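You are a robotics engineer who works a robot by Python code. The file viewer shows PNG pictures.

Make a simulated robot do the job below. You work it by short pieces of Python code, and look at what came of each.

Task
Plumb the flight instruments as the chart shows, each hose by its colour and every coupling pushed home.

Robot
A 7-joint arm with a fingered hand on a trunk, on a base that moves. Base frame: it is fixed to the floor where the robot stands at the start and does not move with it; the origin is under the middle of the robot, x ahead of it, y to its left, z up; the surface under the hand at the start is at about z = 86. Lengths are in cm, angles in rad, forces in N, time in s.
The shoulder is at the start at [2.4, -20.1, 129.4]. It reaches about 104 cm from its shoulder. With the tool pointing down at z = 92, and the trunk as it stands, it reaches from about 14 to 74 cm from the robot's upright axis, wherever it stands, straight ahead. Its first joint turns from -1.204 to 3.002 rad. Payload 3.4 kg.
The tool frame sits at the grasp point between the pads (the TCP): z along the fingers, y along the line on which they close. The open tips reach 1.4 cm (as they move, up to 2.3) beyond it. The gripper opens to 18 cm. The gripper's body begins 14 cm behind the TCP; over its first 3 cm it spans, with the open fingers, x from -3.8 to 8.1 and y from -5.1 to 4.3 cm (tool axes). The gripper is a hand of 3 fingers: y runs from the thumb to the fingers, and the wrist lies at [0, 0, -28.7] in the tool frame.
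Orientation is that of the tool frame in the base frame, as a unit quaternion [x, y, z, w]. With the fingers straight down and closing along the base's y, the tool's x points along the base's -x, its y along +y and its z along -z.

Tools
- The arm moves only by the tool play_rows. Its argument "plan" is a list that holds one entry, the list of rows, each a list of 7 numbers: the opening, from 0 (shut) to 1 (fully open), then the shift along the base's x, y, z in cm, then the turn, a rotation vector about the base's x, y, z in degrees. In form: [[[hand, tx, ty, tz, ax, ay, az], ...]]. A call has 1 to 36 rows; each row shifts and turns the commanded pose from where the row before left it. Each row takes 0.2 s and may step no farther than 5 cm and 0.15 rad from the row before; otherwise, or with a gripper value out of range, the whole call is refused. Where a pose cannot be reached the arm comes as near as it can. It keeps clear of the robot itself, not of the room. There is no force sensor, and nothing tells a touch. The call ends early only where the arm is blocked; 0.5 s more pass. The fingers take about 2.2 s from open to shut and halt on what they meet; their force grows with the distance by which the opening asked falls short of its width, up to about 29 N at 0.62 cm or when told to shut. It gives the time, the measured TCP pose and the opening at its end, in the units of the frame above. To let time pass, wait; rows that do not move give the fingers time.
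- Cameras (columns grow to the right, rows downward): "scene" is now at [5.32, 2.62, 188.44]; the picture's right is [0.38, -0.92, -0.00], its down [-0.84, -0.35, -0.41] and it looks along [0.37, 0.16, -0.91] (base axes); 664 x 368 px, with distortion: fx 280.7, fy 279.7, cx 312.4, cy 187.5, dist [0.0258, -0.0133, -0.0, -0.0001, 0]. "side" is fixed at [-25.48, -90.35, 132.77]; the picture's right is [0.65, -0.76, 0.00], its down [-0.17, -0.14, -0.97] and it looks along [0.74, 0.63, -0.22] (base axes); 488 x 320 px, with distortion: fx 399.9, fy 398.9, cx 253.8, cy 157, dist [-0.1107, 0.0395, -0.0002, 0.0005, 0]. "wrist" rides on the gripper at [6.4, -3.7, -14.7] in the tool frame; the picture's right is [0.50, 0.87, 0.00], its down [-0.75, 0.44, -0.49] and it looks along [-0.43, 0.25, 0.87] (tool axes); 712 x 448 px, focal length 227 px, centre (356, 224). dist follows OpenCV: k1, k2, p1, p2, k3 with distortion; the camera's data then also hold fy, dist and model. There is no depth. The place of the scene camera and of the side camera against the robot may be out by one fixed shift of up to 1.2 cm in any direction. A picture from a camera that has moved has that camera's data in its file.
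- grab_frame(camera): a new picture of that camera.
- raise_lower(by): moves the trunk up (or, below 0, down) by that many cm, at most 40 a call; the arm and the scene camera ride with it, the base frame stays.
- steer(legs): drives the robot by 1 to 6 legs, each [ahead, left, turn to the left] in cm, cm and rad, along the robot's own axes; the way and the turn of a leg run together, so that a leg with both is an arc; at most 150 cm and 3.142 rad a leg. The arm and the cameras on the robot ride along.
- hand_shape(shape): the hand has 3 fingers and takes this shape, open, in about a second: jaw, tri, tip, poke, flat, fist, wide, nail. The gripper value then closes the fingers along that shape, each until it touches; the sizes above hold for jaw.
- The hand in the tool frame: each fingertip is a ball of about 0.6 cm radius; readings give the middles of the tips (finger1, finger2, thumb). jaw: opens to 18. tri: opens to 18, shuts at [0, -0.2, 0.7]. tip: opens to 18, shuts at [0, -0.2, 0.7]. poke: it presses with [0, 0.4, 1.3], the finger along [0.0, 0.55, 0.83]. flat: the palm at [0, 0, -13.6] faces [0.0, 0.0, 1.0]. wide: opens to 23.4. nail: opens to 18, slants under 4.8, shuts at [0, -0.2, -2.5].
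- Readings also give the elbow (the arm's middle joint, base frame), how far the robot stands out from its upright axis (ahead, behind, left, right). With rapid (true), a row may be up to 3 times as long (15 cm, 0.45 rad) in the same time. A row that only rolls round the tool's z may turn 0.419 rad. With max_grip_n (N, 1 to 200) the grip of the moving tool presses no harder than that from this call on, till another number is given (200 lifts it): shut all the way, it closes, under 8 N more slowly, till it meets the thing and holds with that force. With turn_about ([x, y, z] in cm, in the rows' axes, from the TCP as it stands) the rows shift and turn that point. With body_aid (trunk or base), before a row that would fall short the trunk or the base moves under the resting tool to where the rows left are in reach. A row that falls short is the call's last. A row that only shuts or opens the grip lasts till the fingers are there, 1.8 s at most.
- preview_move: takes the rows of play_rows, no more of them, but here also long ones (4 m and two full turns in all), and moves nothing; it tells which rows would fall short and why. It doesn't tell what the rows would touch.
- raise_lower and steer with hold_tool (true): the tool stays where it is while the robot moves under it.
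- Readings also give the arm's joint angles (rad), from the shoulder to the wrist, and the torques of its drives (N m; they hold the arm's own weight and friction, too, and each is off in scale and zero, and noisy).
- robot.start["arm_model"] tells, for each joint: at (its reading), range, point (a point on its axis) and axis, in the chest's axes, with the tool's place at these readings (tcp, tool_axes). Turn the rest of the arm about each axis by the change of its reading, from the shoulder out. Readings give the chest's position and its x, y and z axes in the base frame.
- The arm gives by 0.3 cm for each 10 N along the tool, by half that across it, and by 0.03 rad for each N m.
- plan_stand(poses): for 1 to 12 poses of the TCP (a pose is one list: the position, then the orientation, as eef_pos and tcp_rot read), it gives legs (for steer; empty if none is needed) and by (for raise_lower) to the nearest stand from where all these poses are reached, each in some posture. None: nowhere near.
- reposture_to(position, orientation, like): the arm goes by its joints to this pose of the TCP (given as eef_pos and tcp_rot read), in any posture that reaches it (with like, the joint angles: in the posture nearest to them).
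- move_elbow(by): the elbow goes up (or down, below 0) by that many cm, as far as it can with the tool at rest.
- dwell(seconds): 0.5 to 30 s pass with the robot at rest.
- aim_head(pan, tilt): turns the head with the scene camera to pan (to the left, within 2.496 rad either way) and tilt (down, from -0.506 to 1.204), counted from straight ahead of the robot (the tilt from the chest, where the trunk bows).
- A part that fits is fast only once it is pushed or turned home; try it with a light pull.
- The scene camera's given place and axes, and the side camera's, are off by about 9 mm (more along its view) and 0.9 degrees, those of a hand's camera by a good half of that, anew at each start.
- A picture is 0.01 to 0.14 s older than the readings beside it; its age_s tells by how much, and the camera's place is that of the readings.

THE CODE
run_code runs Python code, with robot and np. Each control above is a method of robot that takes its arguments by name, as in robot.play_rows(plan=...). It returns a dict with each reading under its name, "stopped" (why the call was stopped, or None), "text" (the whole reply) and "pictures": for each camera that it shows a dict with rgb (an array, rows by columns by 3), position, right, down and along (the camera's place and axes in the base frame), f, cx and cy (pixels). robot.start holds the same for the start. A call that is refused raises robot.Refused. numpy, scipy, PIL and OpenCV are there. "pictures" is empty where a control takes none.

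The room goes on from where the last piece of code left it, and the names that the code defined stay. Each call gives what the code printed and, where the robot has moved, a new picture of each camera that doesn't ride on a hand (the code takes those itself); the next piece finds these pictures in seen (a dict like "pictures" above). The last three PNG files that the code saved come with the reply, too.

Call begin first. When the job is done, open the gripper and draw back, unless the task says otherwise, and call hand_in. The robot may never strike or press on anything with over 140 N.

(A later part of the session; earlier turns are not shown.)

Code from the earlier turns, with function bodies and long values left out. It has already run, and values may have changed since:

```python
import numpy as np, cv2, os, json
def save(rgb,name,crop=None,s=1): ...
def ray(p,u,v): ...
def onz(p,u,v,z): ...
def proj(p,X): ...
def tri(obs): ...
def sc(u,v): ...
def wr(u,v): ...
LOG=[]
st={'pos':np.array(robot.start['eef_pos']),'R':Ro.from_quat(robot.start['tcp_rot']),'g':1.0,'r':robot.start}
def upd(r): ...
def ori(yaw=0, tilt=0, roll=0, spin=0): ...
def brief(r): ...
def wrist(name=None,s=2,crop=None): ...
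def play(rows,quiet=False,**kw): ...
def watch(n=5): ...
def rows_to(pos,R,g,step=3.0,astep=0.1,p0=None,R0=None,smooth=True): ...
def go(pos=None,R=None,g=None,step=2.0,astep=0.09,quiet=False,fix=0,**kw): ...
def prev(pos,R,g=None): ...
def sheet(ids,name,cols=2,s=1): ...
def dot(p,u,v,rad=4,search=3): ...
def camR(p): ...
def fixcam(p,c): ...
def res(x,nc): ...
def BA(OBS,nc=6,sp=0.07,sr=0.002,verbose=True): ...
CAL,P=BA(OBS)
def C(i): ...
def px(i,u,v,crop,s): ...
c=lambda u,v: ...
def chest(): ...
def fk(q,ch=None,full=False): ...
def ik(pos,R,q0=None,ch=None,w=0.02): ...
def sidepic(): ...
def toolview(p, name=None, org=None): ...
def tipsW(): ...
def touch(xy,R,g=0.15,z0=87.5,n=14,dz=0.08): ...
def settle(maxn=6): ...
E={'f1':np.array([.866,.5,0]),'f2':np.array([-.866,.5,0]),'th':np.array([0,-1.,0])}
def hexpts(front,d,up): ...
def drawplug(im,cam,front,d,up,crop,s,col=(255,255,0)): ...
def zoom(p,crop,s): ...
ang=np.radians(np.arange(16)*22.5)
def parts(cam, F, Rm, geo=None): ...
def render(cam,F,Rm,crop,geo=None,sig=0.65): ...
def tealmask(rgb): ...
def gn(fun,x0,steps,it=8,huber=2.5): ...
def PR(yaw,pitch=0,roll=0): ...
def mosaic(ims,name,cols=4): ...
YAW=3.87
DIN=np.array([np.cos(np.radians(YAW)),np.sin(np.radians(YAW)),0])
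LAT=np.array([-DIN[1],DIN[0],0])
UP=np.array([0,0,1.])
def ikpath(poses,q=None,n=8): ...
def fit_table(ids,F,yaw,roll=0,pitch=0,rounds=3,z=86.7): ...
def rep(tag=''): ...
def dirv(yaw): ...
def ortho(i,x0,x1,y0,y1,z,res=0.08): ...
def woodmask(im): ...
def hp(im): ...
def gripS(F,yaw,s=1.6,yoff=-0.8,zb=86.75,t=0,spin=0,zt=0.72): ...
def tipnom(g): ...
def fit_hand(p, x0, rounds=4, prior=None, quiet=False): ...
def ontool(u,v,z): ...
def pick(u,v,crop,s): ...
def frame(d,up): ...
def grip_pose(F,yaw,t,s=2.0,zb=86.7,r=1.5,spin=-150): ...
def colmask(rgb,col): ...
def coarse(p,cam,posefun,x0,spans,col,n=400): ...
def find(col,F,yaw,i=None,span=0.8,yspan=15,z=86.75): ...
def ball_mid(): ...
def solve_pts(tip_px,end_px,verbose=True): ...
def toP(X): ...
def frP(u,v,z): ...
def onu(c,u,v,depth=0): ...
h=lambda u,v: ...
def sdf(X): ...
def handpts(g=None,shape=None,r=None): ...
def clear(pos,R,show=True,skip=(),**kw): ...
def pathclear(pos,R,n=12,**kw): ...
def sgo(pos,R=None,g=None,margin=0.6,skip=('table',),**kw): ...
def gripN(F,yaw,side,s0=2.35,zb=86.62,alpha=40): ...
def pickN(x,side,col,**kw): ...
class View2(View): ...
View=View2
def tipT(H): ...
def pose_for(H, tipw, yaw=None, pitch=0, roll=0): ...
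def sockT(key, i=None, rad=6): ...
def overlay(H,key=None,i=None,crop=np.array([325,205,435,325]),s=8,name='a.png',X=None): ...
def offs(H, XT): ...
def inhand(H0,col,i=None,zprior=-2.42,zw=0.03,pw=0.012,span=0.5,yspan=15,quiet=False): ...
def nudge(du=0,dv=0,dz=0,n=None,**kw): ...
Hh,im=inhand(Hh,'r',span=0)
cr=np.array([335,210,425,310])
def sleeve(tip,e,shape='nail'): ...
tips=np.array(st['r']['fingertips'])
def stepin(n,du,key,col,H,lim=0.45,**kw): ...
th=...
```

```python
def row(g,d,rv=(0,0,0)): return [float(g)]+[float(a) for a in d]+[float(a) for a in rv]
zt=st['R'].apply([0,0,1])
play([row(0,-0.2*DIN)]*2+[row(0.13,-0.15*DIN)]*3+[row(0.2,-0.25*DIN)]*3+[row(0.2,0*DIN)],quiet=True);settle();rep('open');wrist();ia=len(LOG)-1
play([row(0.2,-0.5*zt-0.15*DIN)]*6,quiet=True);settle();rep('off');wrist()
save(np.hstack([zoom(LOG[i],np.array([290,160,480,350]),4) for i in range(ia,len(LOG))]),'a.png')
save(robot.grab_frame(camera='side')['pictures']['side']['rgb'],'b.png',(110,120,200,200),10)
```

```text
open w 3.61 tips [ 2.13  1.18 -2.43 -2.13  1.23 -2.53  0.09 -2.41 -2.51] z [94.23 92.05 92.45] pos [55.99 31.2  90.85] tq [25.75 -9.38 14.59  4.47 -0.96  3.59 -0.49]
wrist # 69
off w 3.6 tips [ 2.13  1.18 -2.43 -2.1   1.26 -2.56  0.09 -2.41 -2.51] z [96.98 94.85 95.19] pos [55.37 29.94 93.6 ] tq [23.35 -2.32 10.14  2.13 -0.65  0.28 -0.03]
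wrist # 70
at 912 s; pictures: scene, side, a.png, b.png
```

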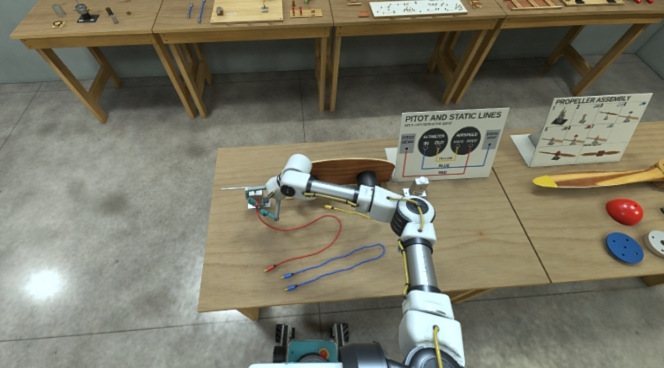

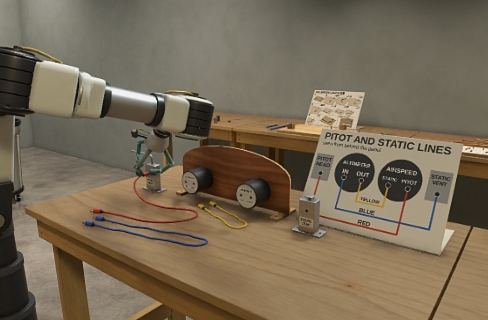

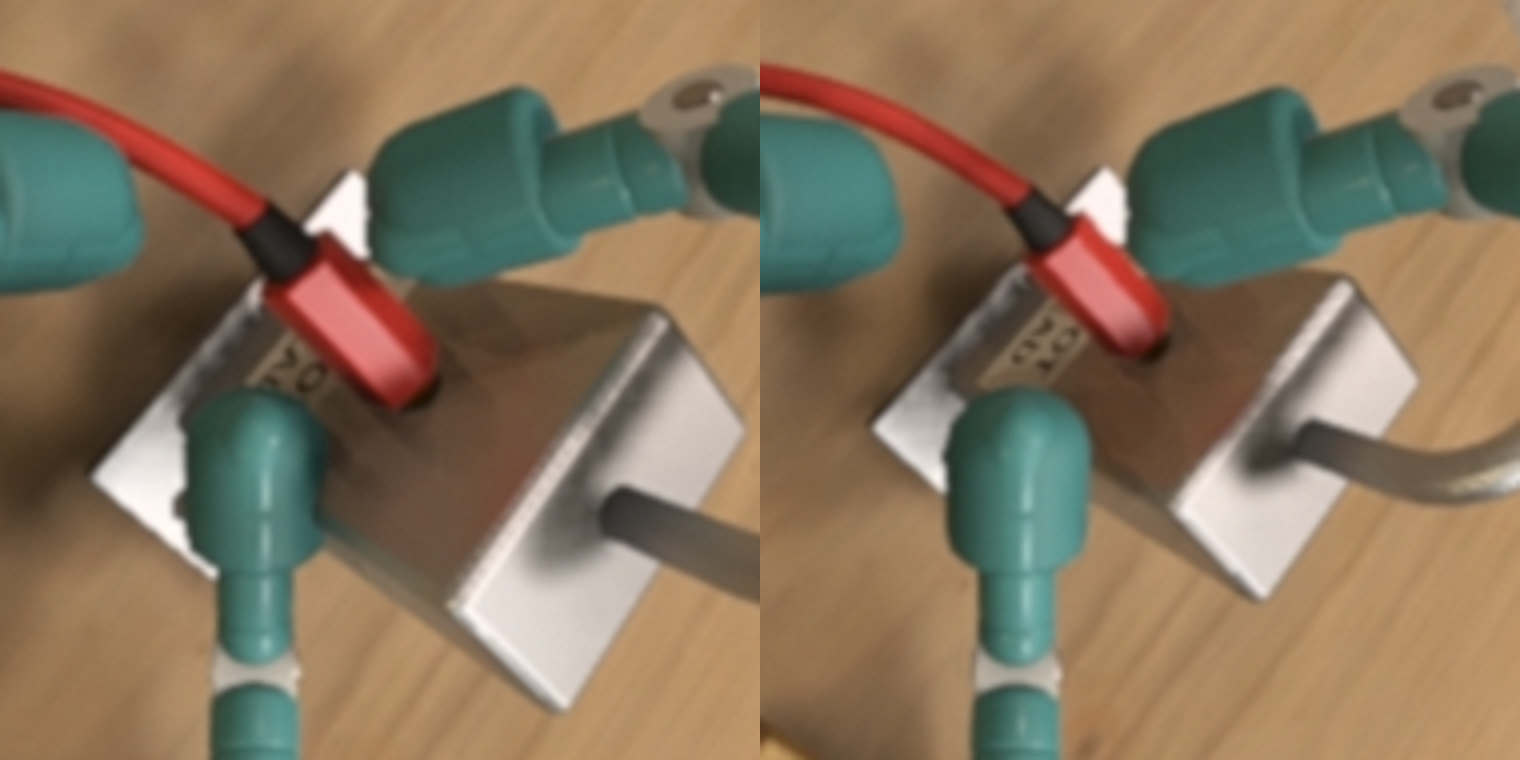

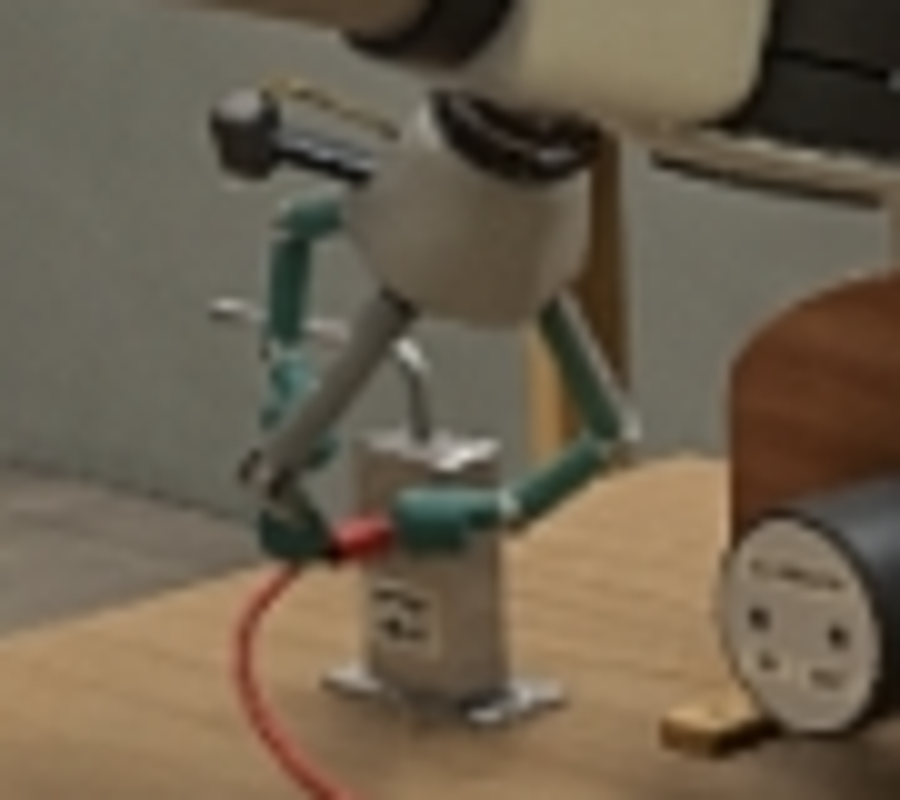

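```python
def fit_sock(key,ids,gap=0.5,rolls=(0,15,30,45),show=None):
    best=None
    def pose(x): 
        Rm=PR(YAW+x[2],x[3],x[1]);return P[key]-x[0]*Rm[:,0],Rm
    def cams(x): 
        out=[]
        for j,i in enumerate(ids):
            c=dict(C(i));c['position']=c['position']+x[4+3*j:7+3*j];out.append(c)
        return out
    for r0 in rolls:
        x=np.r_[gap,r0,0,0,np.zeros(3*len(ids))]
        for rnd in range(2):
            V=[View(LOG[i],c,*pose(x)) for i,c in zip(ids,cams(x))]
            def f(x):
                for v,c in zip(V,cams(x)): v.cam=c
                return np.concatenate([v.res(*pose(x)) for v in V]+[np.tile(x[4:]/0.06,30),np.tile(x[2:4]/4,30)])
            x,r,sd=gn(f,x,[.04,4,1.5,1.5]+[.04]*(3*len(ids)),it=5)
        e=np.mean(np.sqrt(1+(r/2.5)**2))
        if best is None or e<best[0]: best=(e,x,V)
    e,x,V=best;print(key,'gap',round(x[0],2),'roll,yaw,pitch',x[1:4],'cam shifts',x[4:],round(e,3))
    if show: mosaic([v.show(*pose(x)) for v in V],show,len(V))
    return x
fit_sock('PH',[69,70],show='a.png')
zt=st['R'].apply([0,0,1])
sgo(st['pos']-3*zt-4*DIN,g=0.2)
sgo(frP(-12,31,101),ori(YAW,20,0,0),g=0.2,astep=0.12)
upd(robot.hand_shape(shape='jaw'));play([[0.2,0,0,0,0,0,0]]*2,quiet=True)
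def push_pose(key,back,dz=0,t=52,r=1.2,dv=0,spin=90,roll=0):
    R=ori(YAW,t,roll,spin);e=E['th'] if spin==90 else E['f1']
    return P[key]-back*DIN+dz*UP+dv*LAT-R.apply(-0.5*r*e+np.array([0,0,.72])),R
pp,RR=push_pose('PH',3.1);clear(pp,RR,r=1.2);ikpath([('p',pp,RR)])
```

```text
PH gap 0.37 roll,yaw,pitch [22.01  3.93 -6.07] cam shifts [ 0.03 -0.25  0.63  0.19 -0.12  0.6 ] 1.18
t 916.6 pos [51.49 28.03 95.94] err [-0.    0.07 -0.12] [0. 0. 0.] w 3.6 q [ 1.35  0.36 -1.53  1.77  1.51 -0.98  0.9 ] settle 4
t 925.6 pos [ 47.29  27.95 100.86] err [-0.07 -0.08 -0.14] [ 0.03  0.19 -0.14] w 3.6 q [ 1.74  0.03 -1.79  1.93  1.3  -1.41  0.31] settle 5
clear [(1.35, 'PH', 'th0'), (2.95, 'tube', 'th0'), (6.35, 'table', 'f10'), (12.31, 'feet', 'f10')]
p [ 1.85 -0.3  -2.39  1.81  0.74 -1.21 -0.66] err 0.0 elbow [ 36.09   2.35 136.6 ] wrist [ 33.34  29.13 111.68]
at 929 s; pictures: scene, side, a.png
```

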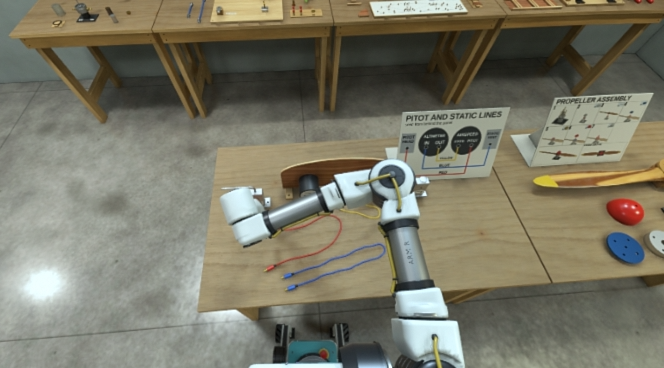

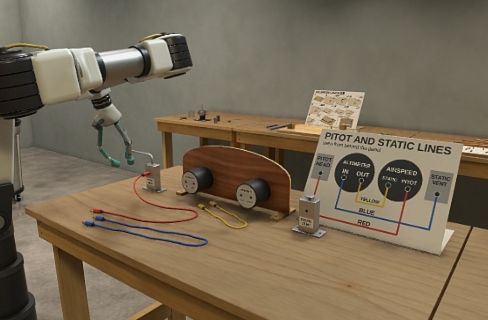

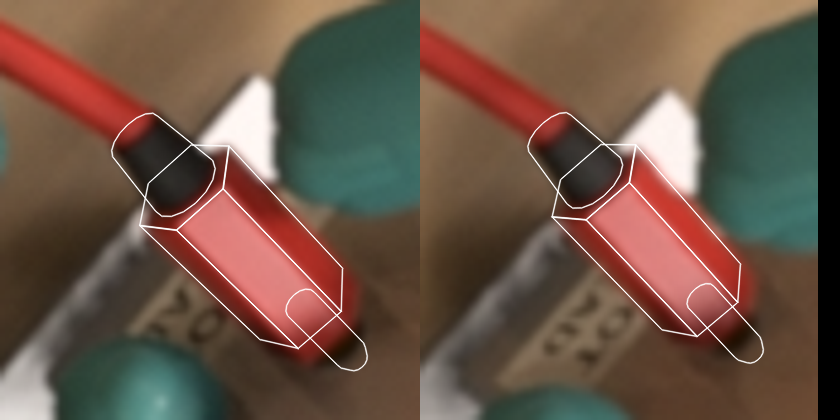

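```python
def look(key,name='a.png',u=-5.2,z=98.5,dv=2.5,g=0.45,s=9):
    v=toP(P[key])[1]
    sgo(frP(u,v+dv,z),ori(YAW,0,0,90),g=g,astep=0.12);p=wrist();c=fixcam(p,CAL)
    uv=proj(c,P[key]-1.8*DIN);crop=np.array([uv[0]-50,uv[1]-45,uv[0]+50,uv[1]+45]).astype(int)
    raw=zoom(p,crop,s);im=raw.copy();f=lambda X:tuple(np.round((proj(c,X)-crop[:2]+.5)*s-.5).astype(int))
    ray_=P[key]-c['position'];n=np.cross(DIN,ray_);n/=np.linalg.norm(n)
    for k,col in[(0,(0,255,255)),(0.5,(255,255,255)),(1,(255,255,255)),(2.6,(0,255,0)),(3.56,(0,255,0))]:
        cv2.line(im,f(P[key]-k*DIN+1.1*n),f(P[key]-k*DIN-1.1*n),col,1,cv2.LINE_AA)
    cv2.line(im,f(P[key]),f(P[key]-4*DIN),(255,255,255),1,cv2.LINE_AA)
    print('camera at',toP(c['position']));save(np.hstack([raw,im]),name)
look('PH',z=99.5)
```

```text
Traceback (most recent call last):
  File "code61", line 12, in <module>
    look('PH',z=99.5)
    ~~~~^^^^^^^^^^^^^
  File "code61", line 4, in look
    sgo(frP(u,v+dv,z),ori(YAW,0,0,90),g=g,astep=0.12);p=wrist();c=fixcam(p,CAL)
    ~~~^^^^^^^^^^^^^^^^^^^^^^^^^^^^^^^^^^^^^^^^^^^^^^
  File "code49", line 40, in sgo
    if c[0]<margin: raise RuntimeError(f'too close {c}')
                    ^^^^^^^^^^^^^^^^^^^^^^^^^^^^^^^^^^^^
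RuntimeError: too close (-0.1, 'tube', 'th0')
at 929 s; pictures: none, as the robot has not moved
```

```python
look('PH',u=-6.0,z=101,dv=2.0,g=0.3)
```

```text
t 937.6 pos [ 52.93  32.57 101.05] err [-0.14  0.1   0.05] [ 0.41 -0.07  0.02] w 5.39 q [ 1.67 -0.17 -1.67  1.27  1.69 -1.48 -1.78] settle 4
wrist # 71
camera at [ -2.85  29.05 114.63]
at 938 s; pictures: scene, side, a.png
```

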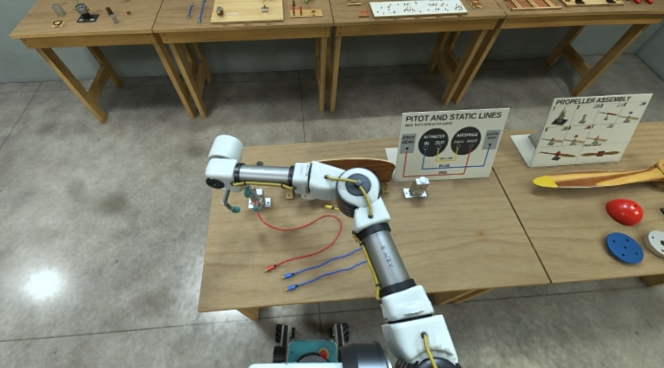

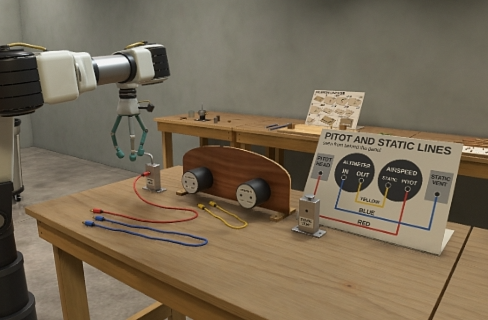

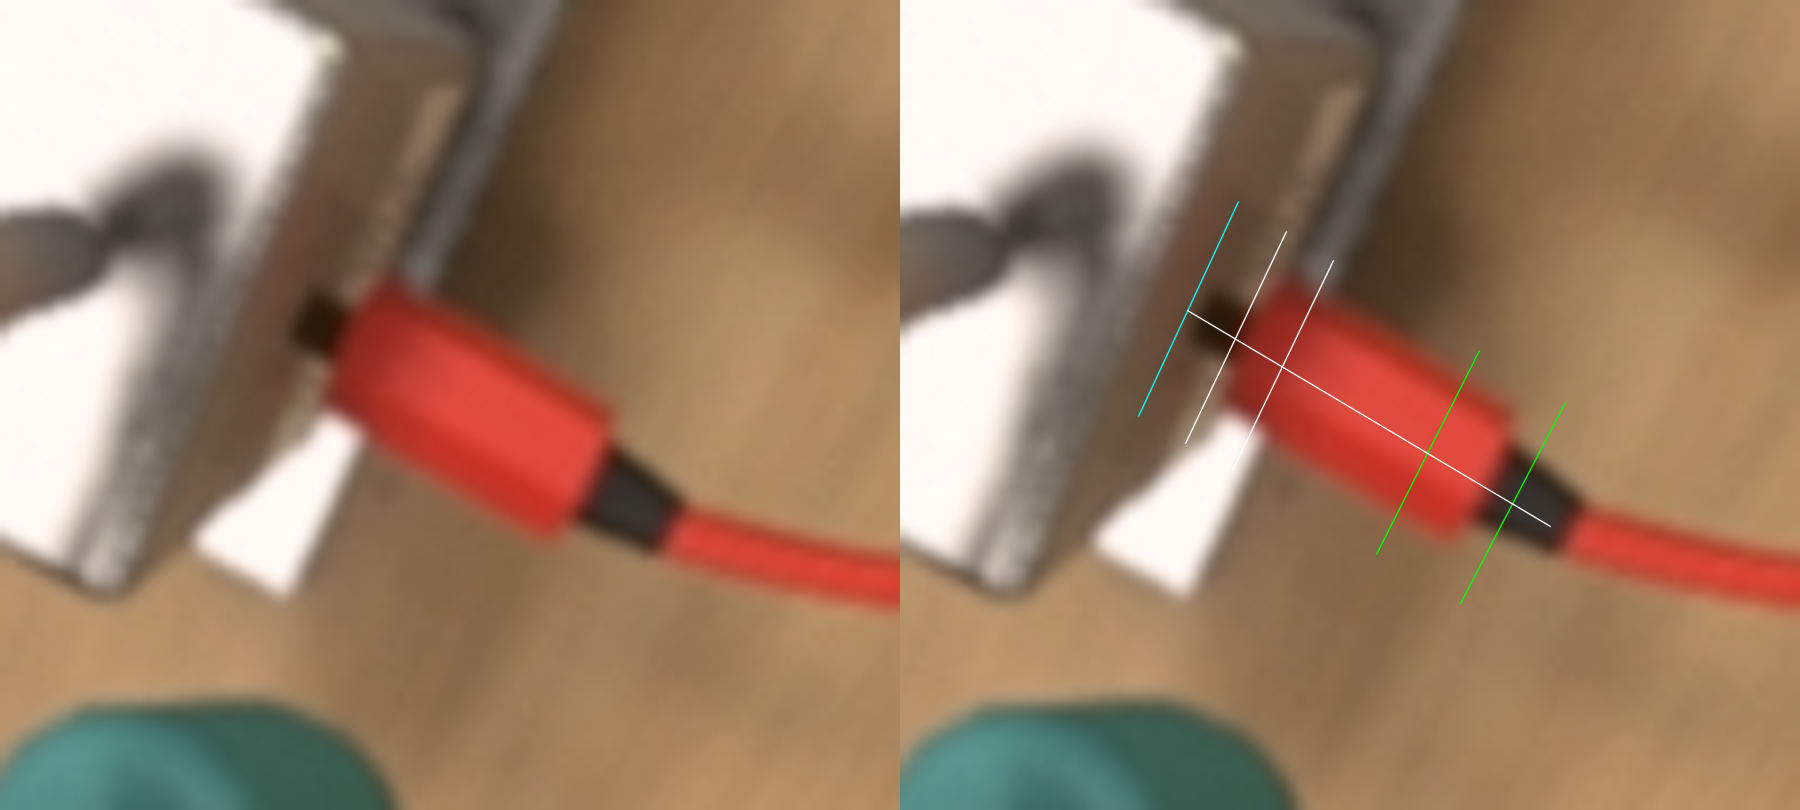

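```python
def force():
    # rough force at the fingertips from the torque change against tq0
    q=np.array(st['r']['joint angles']);J=np.array([(fk(q+np.eye(7)[j]*1e-4)[0]-fk(q)[0])/1e-4/100 for j in range(7)])
    w=1/np.array([.5,.6,.5,.4,.06,.06,.06]);F=np.linalg.lstsq(J*w[:,None],(np.array(st['r']['joint torques'])-tq0)*w,rcond=None)[0]
    return np.array([F@DIN,F@LAT,F[2]])
def side_mid():
    t=tipsW();return toP((t[0]+t[1])/2)
sgo(frP(-9,33,101),g=0.15)
pp,RR=push_pose('PH',4.5,dz=3.5,t=55,r=1.14);sgo(pp,RR,g=0.15)
pp,RR=push_pose('PH',4.5,dz=0.05,t=55,r=1.14);sgo(pp,RR,g=0.15,step=1,fix=1)
wrist();ia=len(LOG)-1
play([row(0.06,[0,0,0])]*2,quiet=True,max_grip_n=12);settle();rep('closed');print(side_mid(),toP(P['PH']));wrist()
tq0=np.array(st['r']['joint torques'])
save(np.hstack([zoom(LOG[i],np.array([270,130,450,310]),4.5) for i in range(ia,len(LOG))]),'a.png')
```

```text
t 941.5 pos [ 50.35  30.15 101.  ] err [ 0.13 -0.08  0.  ] [0. 0. 0.] w 2.7 q [ 1.68 -0.08 -1.69  1.46  1.68 -1.45 -1.68] settle 3
t 946.4 pos [54.39 30.66 97.43] err [-0.07  0.1  -0.02] [-0.17  0.16 -0.21] w 2.7 q [ 1.7  -0.16 -2.2   1.88  0.62 -1.49 -0.83] settle 1
t 955.6 pos [54.48 30.52 93.92] err [ 0.02 -0.04 -0.08] [ 0.01 -0.01  0.15] w 2.7 q [ 1.55 -0.14 -2.21  1.82  0.49 -1.51 -0.87] settle 4
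wrist # 72
closed w 1.0 tips [ 1.11  0.53  0.77 -1.    0.63  0.75 -0.07 -1.17  0.64] z [93.05 92.98 94.52] pos [54.49 30.54 93.93] tq [19.65 -1.    9.41  0.75 -1.07 -0.62 -0.03]
[-4.42 32.97 93.02] [ 0.02 33.05 93.07]
wrist # 73
at 959 s; pictures: scene, side, a.png
```

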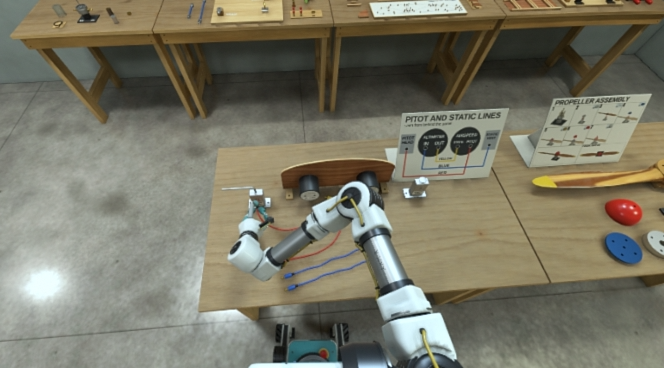

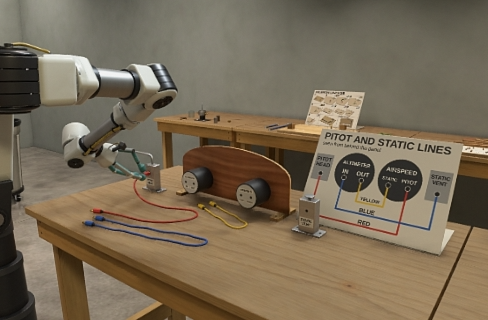

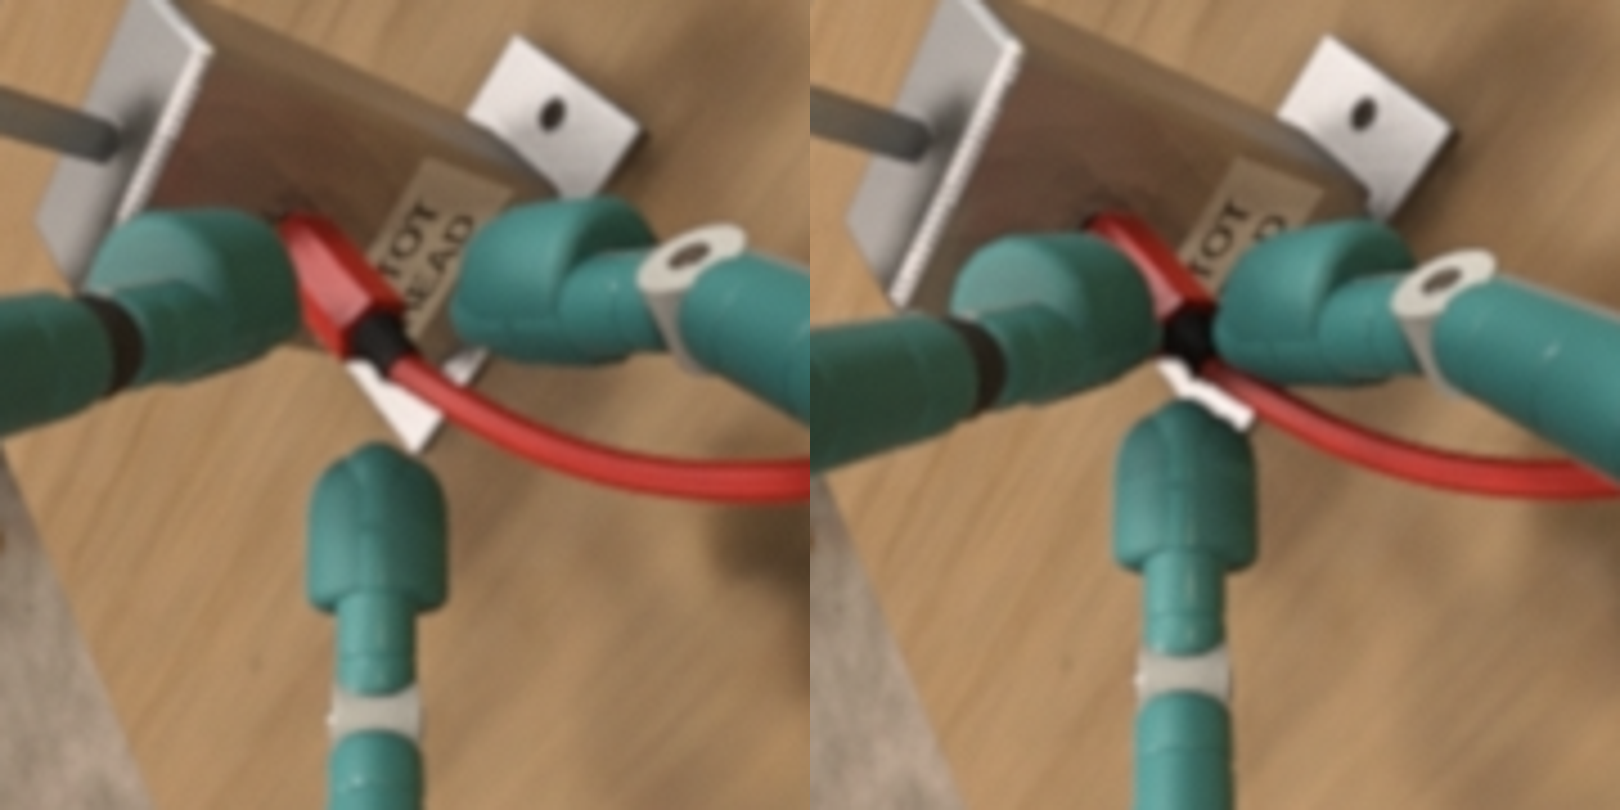

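```python
crp=np.array([300,150,410,260])
def pushsteps(n,du=0.25,fmax=20,stop_u=None):
    ims=[]
    for k in range(n):
        nudge(du);p=robot.grab_frame(camera='wrist')['pictures']['wrist'];F=force()
        print(k,'side mid',side_mid(),'F',F,'w',st['r']['grip_width'],np.array(st['r']['fingertips']).ravel());ims.append(zoom(p,crp,4))
        if np.linalg.norm(F)>fmax: break
    mosaic(ims,'a.png',4)
pushsteps(8)
```

```text
0 side mid [-4.22 32.94 93.04] F [-0.5   0.08 -0.36] w 1.0 [ 1.11  0.53  0.77 -1.    0.63  0.75 -0.07 -1.17  0.64]
1 side mid [-3.99 32.91 93.09] F [ 0.96  0.31 -0.74] w 1.0 [ 1.11  0.53  0.77 -1.    0.63  0.75 -0.07 -1.17  0.64]
2 side mid [-3.59 32.85 92.94] F [ 0.34 -0.01 -0.63] w 1.0 [ 1.11  0.53  0.77 -1.    0.63  0.75 -0.07 -1.17  0.64]
3 side mid [-3.52 32.98 93.11] F [ 0.53  0.52 -0.35] w 1.0 [ 1.03  0.56  0.81 -1.01  0.63  0.7  -0.07 -1.17  0.64]
4 side mid [-3.52 33.04 93.  ] F [ 3.83  0.63 -0.96] w 1.03 [ 1.    0.57  0.84 -1.01  0.63  0.7  -0.07 -1.17  0.64]
5 side mid [-2.8  33.01 93.08] F [ 1.95  0.67 -1.56] w 1.02 [ 1.09  0.58  0.88 -1.11  0.57  0.87 -0.07 -1.17  0.64]
6 side mid [-3.03 33.06 93.2 ] F [ 4.44  0.47 -0.29] w 1.06 [ 0.97  0.55  0.71 -1.09  0.5   0.64 -0.07 -1.17  0.64]
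7 side mid [-2.92 33.11 92.98] F [ 8.03  0.83 -0.94] w 1.08 [ 1.11  0.58  0.73 -1.01  0.63  0.75 -0.07 -1.17  0.64]
at 992 s; pictures: scene, side, a.png
```

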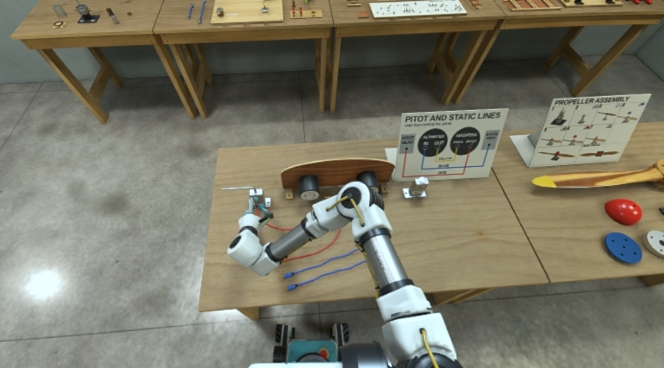

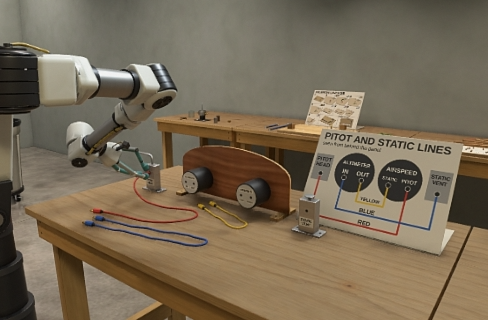

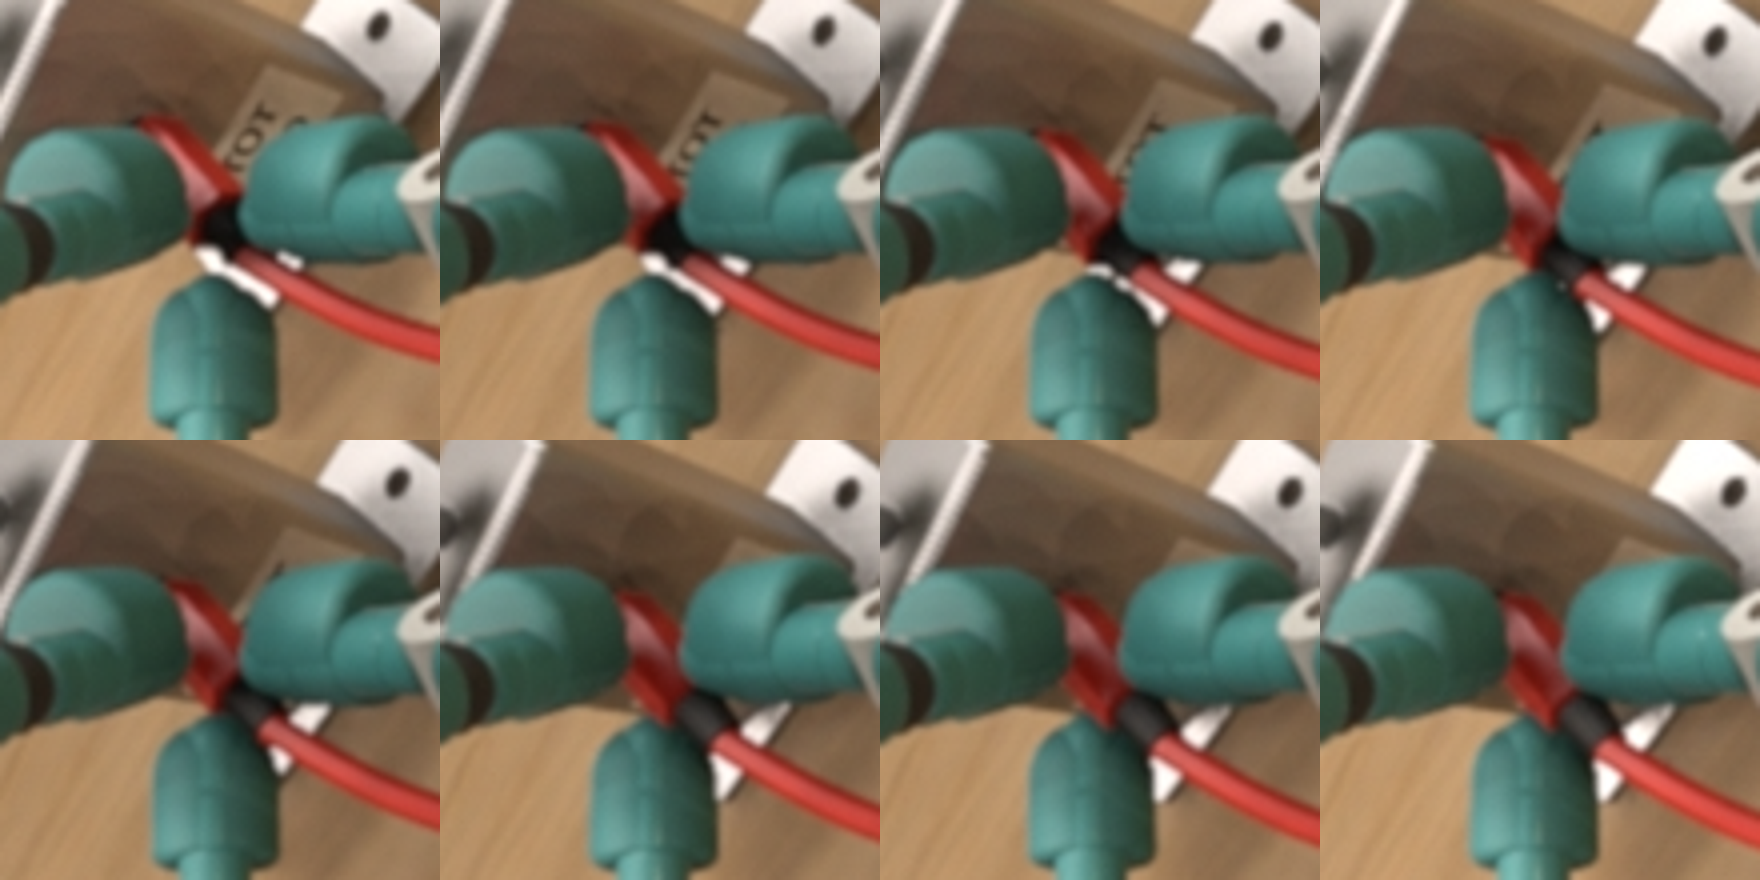

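```python
def along_axis(key,uv,i=-1):
    c=fixcam(LOG[i],CAL);o,d=ray(c,*uv);A=np.c_[d,DIN];t=np.linalg.lstsq(A,P[key]-o,rcond=None)[0]
    e=o+t[0]*d-(P[key]-t[1]*DIN);return round(t[1],2),round(float(np.linalg.norm(e)),2)
wrist();
def axisview(key,i=-1,name='a.png',s=9):
    p=LOG[i];c=fixcam(p,CAL);uv=proj(c,P[key]-2.2*DIN);crop=np.array([uv[0]-50,uv[1]-45,uv[0]+50,uv[1]+45]).astype(int)
    raw=zoom(p,crop,s);im=raw.copy()
    for j,Xp in parts(c,P[key],PR(YAW,0,25)):
        if j in(8,10): continue
        q=(proj(c,Xp).T-crop[:2]+.5)*s-.5
        cv2.polylines(im,[cv2.convexHull(np.round(q*16).astype(np.int32))],True,(255,255,255),1,cv2.LINE_AA,4)
    save(np.hstack([raw,im]),name);return crop
print(axisview('PH'));print(axisview('PH',73,'b.png'))
```

```text
wrist # 74
[307 163 407 253]
[295 152 395 242]
at 992 s; pictures: a.png, b.png
```

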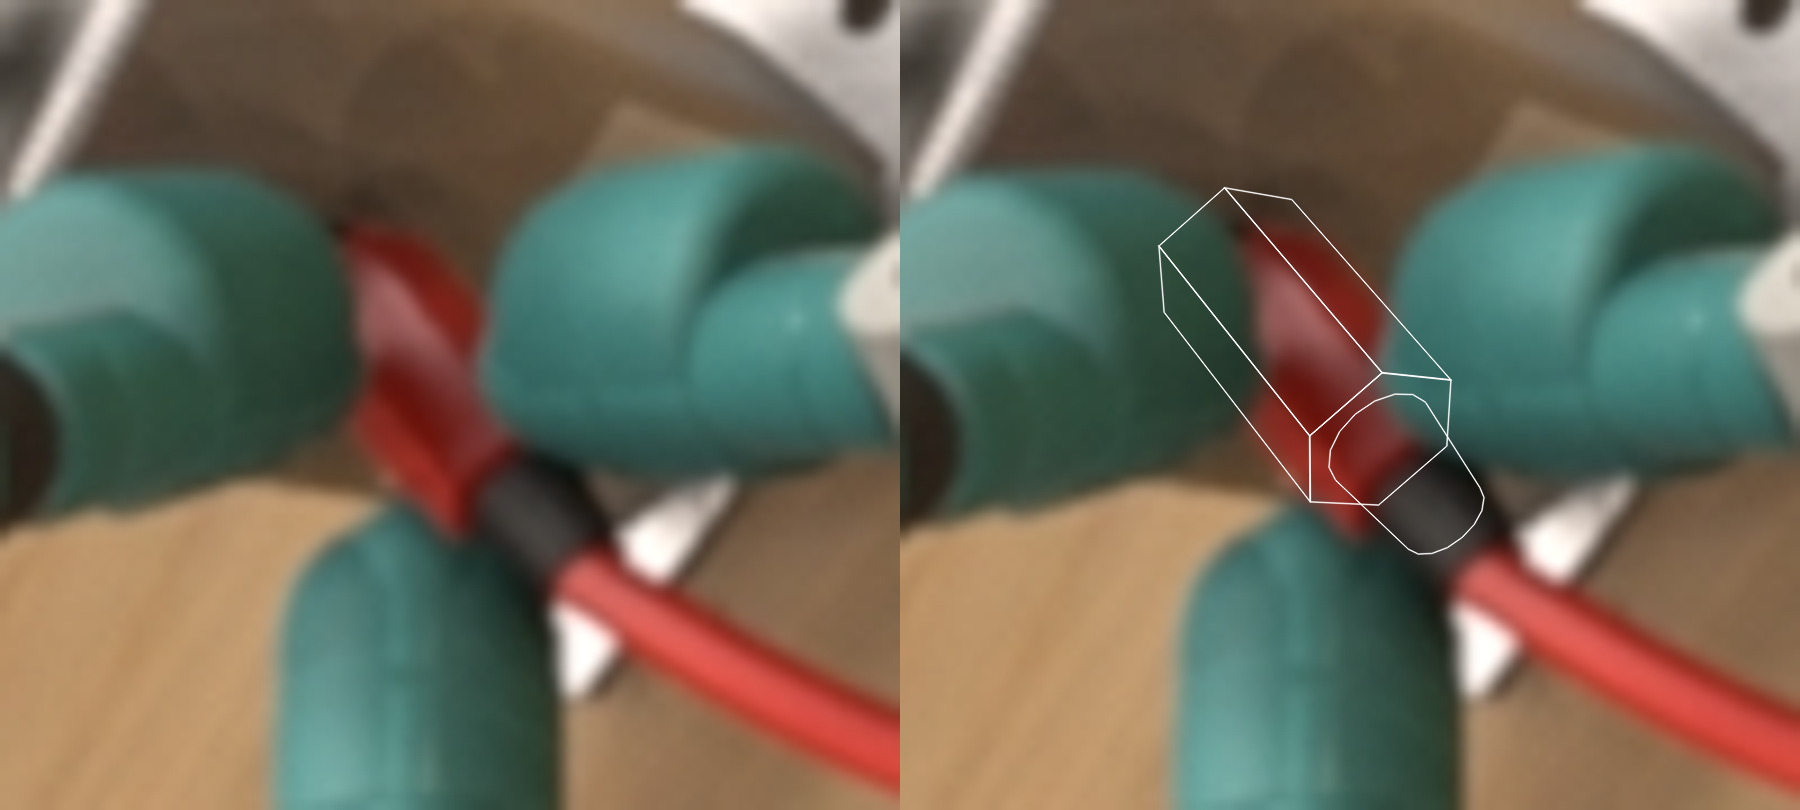

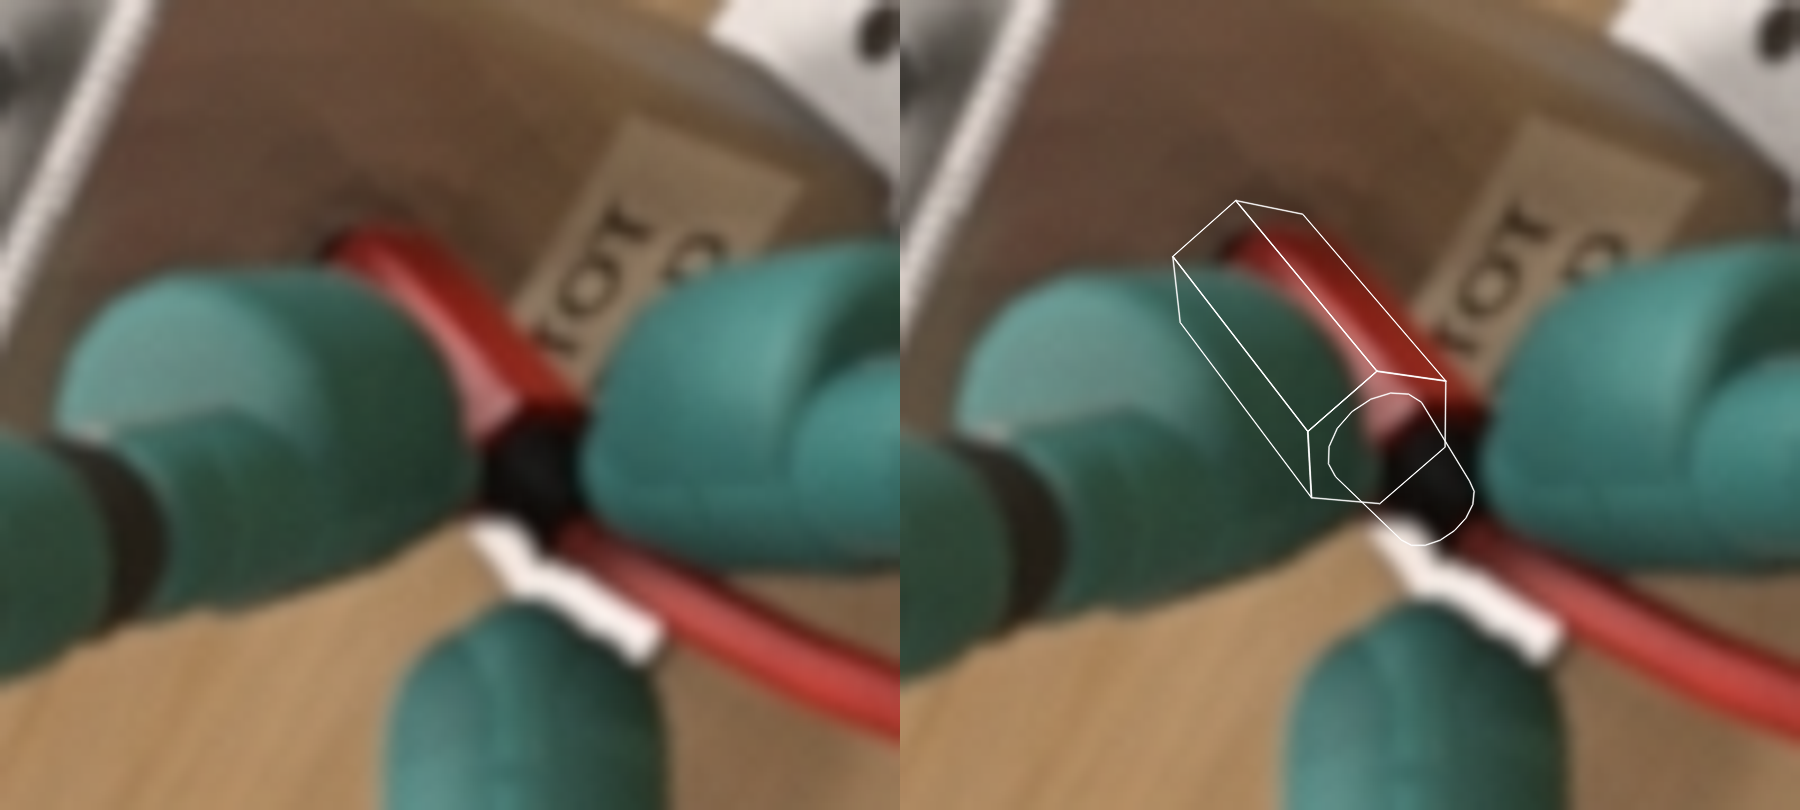

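```python
def capsule_clear(i,tip,e,shape):
    z=np.array([0,0,1.]);tip=np.array(tip);j=tip+(2.95*e-2.85*z if shape=='nail' else 2*e-3.6*z)
    X=LOG[i]['tcp']+LOG[i]['R'].apply(tip+(j-tip)*np.linspace(0,1,20)[:,None]);d=sdf(X)['PH']
    pts,rr=sleeve(tip,e,shape);ds=sdf(LOG[i]['tcp']+LOG[i]['R'].apply(pts))['PH']-rr
    print(i,'axis dist',d.min().round(2),toP(X[d.argmin()]),'sleeve',ds.min().round(2))
capsule_clear(69,[-2.13,1.23,-2.53],E['f2'],'nail');capsule_clear(68,[-.74,-.49,-2.87],E['f2'],'nail');capsule_clear(60,[-1.1,.41,-2.59],E['f2'],'nail')
capsule_clear(74,[-.07,-1.17,.64],E['th'],'jaw');clear(st['pos'],st['R'],r=1.17)
save(robot.grab_frame(camera='side')['pictures']['side']['rgb'],'b.png',(100,125,190,200),10)
```

```text
69 axis dist 0.93 [-0.81 30.18 92.32] sleeve -0.31
68 axis dist 1.16 [-0.92 29.95 93.5 ] sleeve 0.03
60 axis dist 1.52 [-1.19 29.71 93.5 ] sleeve 0.56
74 axis dist 1.99 [-1.99 33.22 94.49] sleeve 0.67
clear [(1.3, 'PH', 'th0'), (2.92, 'tube', 'th0'), (6.29, 'table', 'f10'), (12.32, 'feet', 'f10')]
at 992 s; pictures: b.png
```

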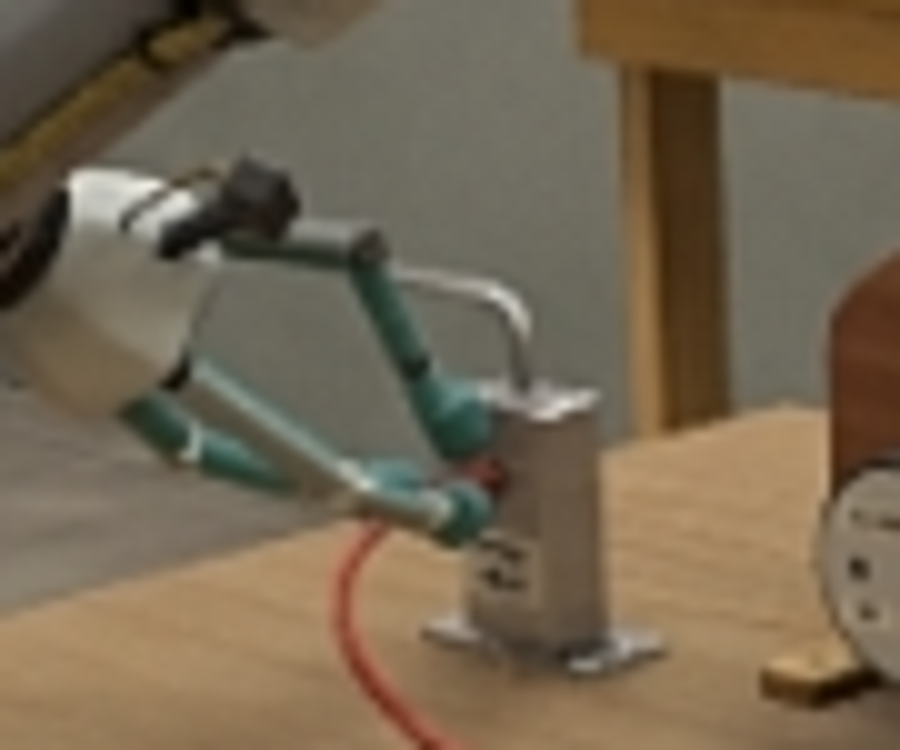

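```python
play([row(0.16,-0.1*DIN)]*3+[row(0.16,-0.3*DIN)]*3,quiet=True);settle();rep('open')
def chuck_pose(key,back,t=78,dz=0,dv=0,spin=90,roll=0):
    R=ori(YAW,t,roll,spin);return P[key]-back*DIN+dz*UP+dv*LAT-R.apply([0,0,.72]),R
pp,RR=chuck_pose('PH',4.1,dz=0.6);clear(pp,RR);ikpath([('p',pp,RR)]);prev(pp,RR)
```

```text
open w 2.7 tips [ 1.78  1.07  0.69 -1.73  1.05  0.83  0.05 -2.08  0.75] z [92.66 92.59 95.22] pos [55.14 30.63 93.93] tq [18.92 -1.14  9.35  0.84 -1.01 -0.58 -0.04]
clear [(3.04, 'PH', 'th0'), (4.35, 'tube', 'th0'), (5.35, 'table', 'f12'), (12.17, 'feet', 'f10')]
p [ 1.43 -0.27 -2.45  1.66  0.19 -1.75 -0.67] err 0.0 elbow [ 36.19   1.49 121.95] wrist [26.39 28.66 99.8 ]
every row is in reach
fingertips at the last pose, as now bent (base frame): [[55.1, 28.8, 92.8], [55.0, 32.3, 92.7], [55.7, 30.6, 95.8]]
at 995 s; pictures: scene, side
```

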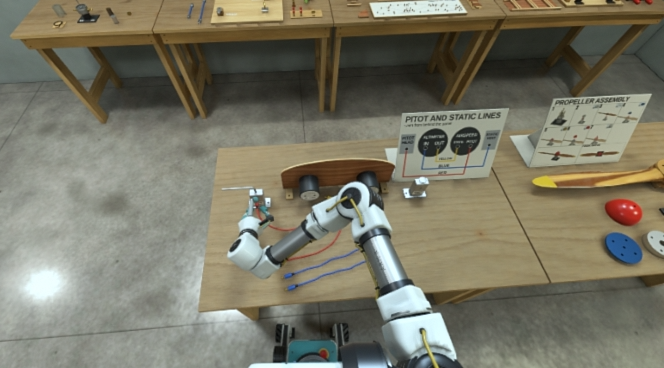

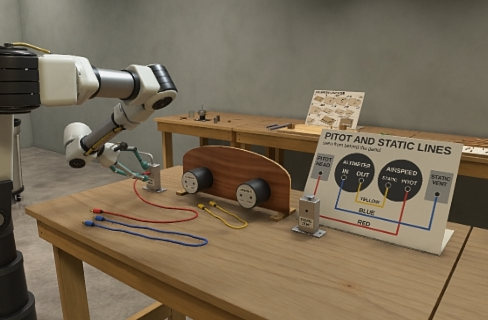

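```python
pp,RR=chuck_pose('PH',4.3,dz=0.4,t=76);sgo(pp,RR,step=1,astep=0.05)
pp,RR=chuck_pose('PH',3.95,dz=-0.03,t=76);sgo(pp,RR,step=0.5,fix=1);wrist();ia=len(LOG)-1
tq0=np.array(st['r']['joint torques'])
play([row(0.0,[0,0,0])]*2,quiet=True,max_grip_n=15);robot.dwell(seconds=1);settle();rep('closed');print(toP(tipsW()),force());wrist()
save(np.hstack([zoom(LOG[i],np.array([270,130,450,310]),4.5) for i in range(ia,len(LOG))]),'a.png')
```

```text
t 1000.5 pos [54.45 30.45 93.82] err [ 0.23 -0.1   0.17] [-0.05  0.31  0.  ] w 2.7 q [ 1.24 -0.13 -2.23  1.65 -0.04 -1.75 -0.95] settle 3
t 1009.4 pos [54.53 30.5  93.22] err [-0.04 -0.07  0.  ] [-0.04 -0.14  0.01] w 2.7 q [ 1.19 -0.11 -2.19  1.62 -0.1  -1.74 -0.99] settle 6
wrist # 75
closed w 0.0 tips [ 0.71  0.31  0.77 -0.79  0.46  0.72  0.04 -0.62  0.73] z [92.76 92.62 93.67] pos [54.51 30.49 93.24] tq [16.02 -5.17  8.65  3.2  -0.68 -0.2   0.03]
[[-4.02 32.26 92.76]
 [-4.11 33.76 92.62]
 [-3.84 32.93 93.67]] [-0.79  0.56 -1.39]
wrist # 76
at 1013 s; pictures: scene, side, a.png
```

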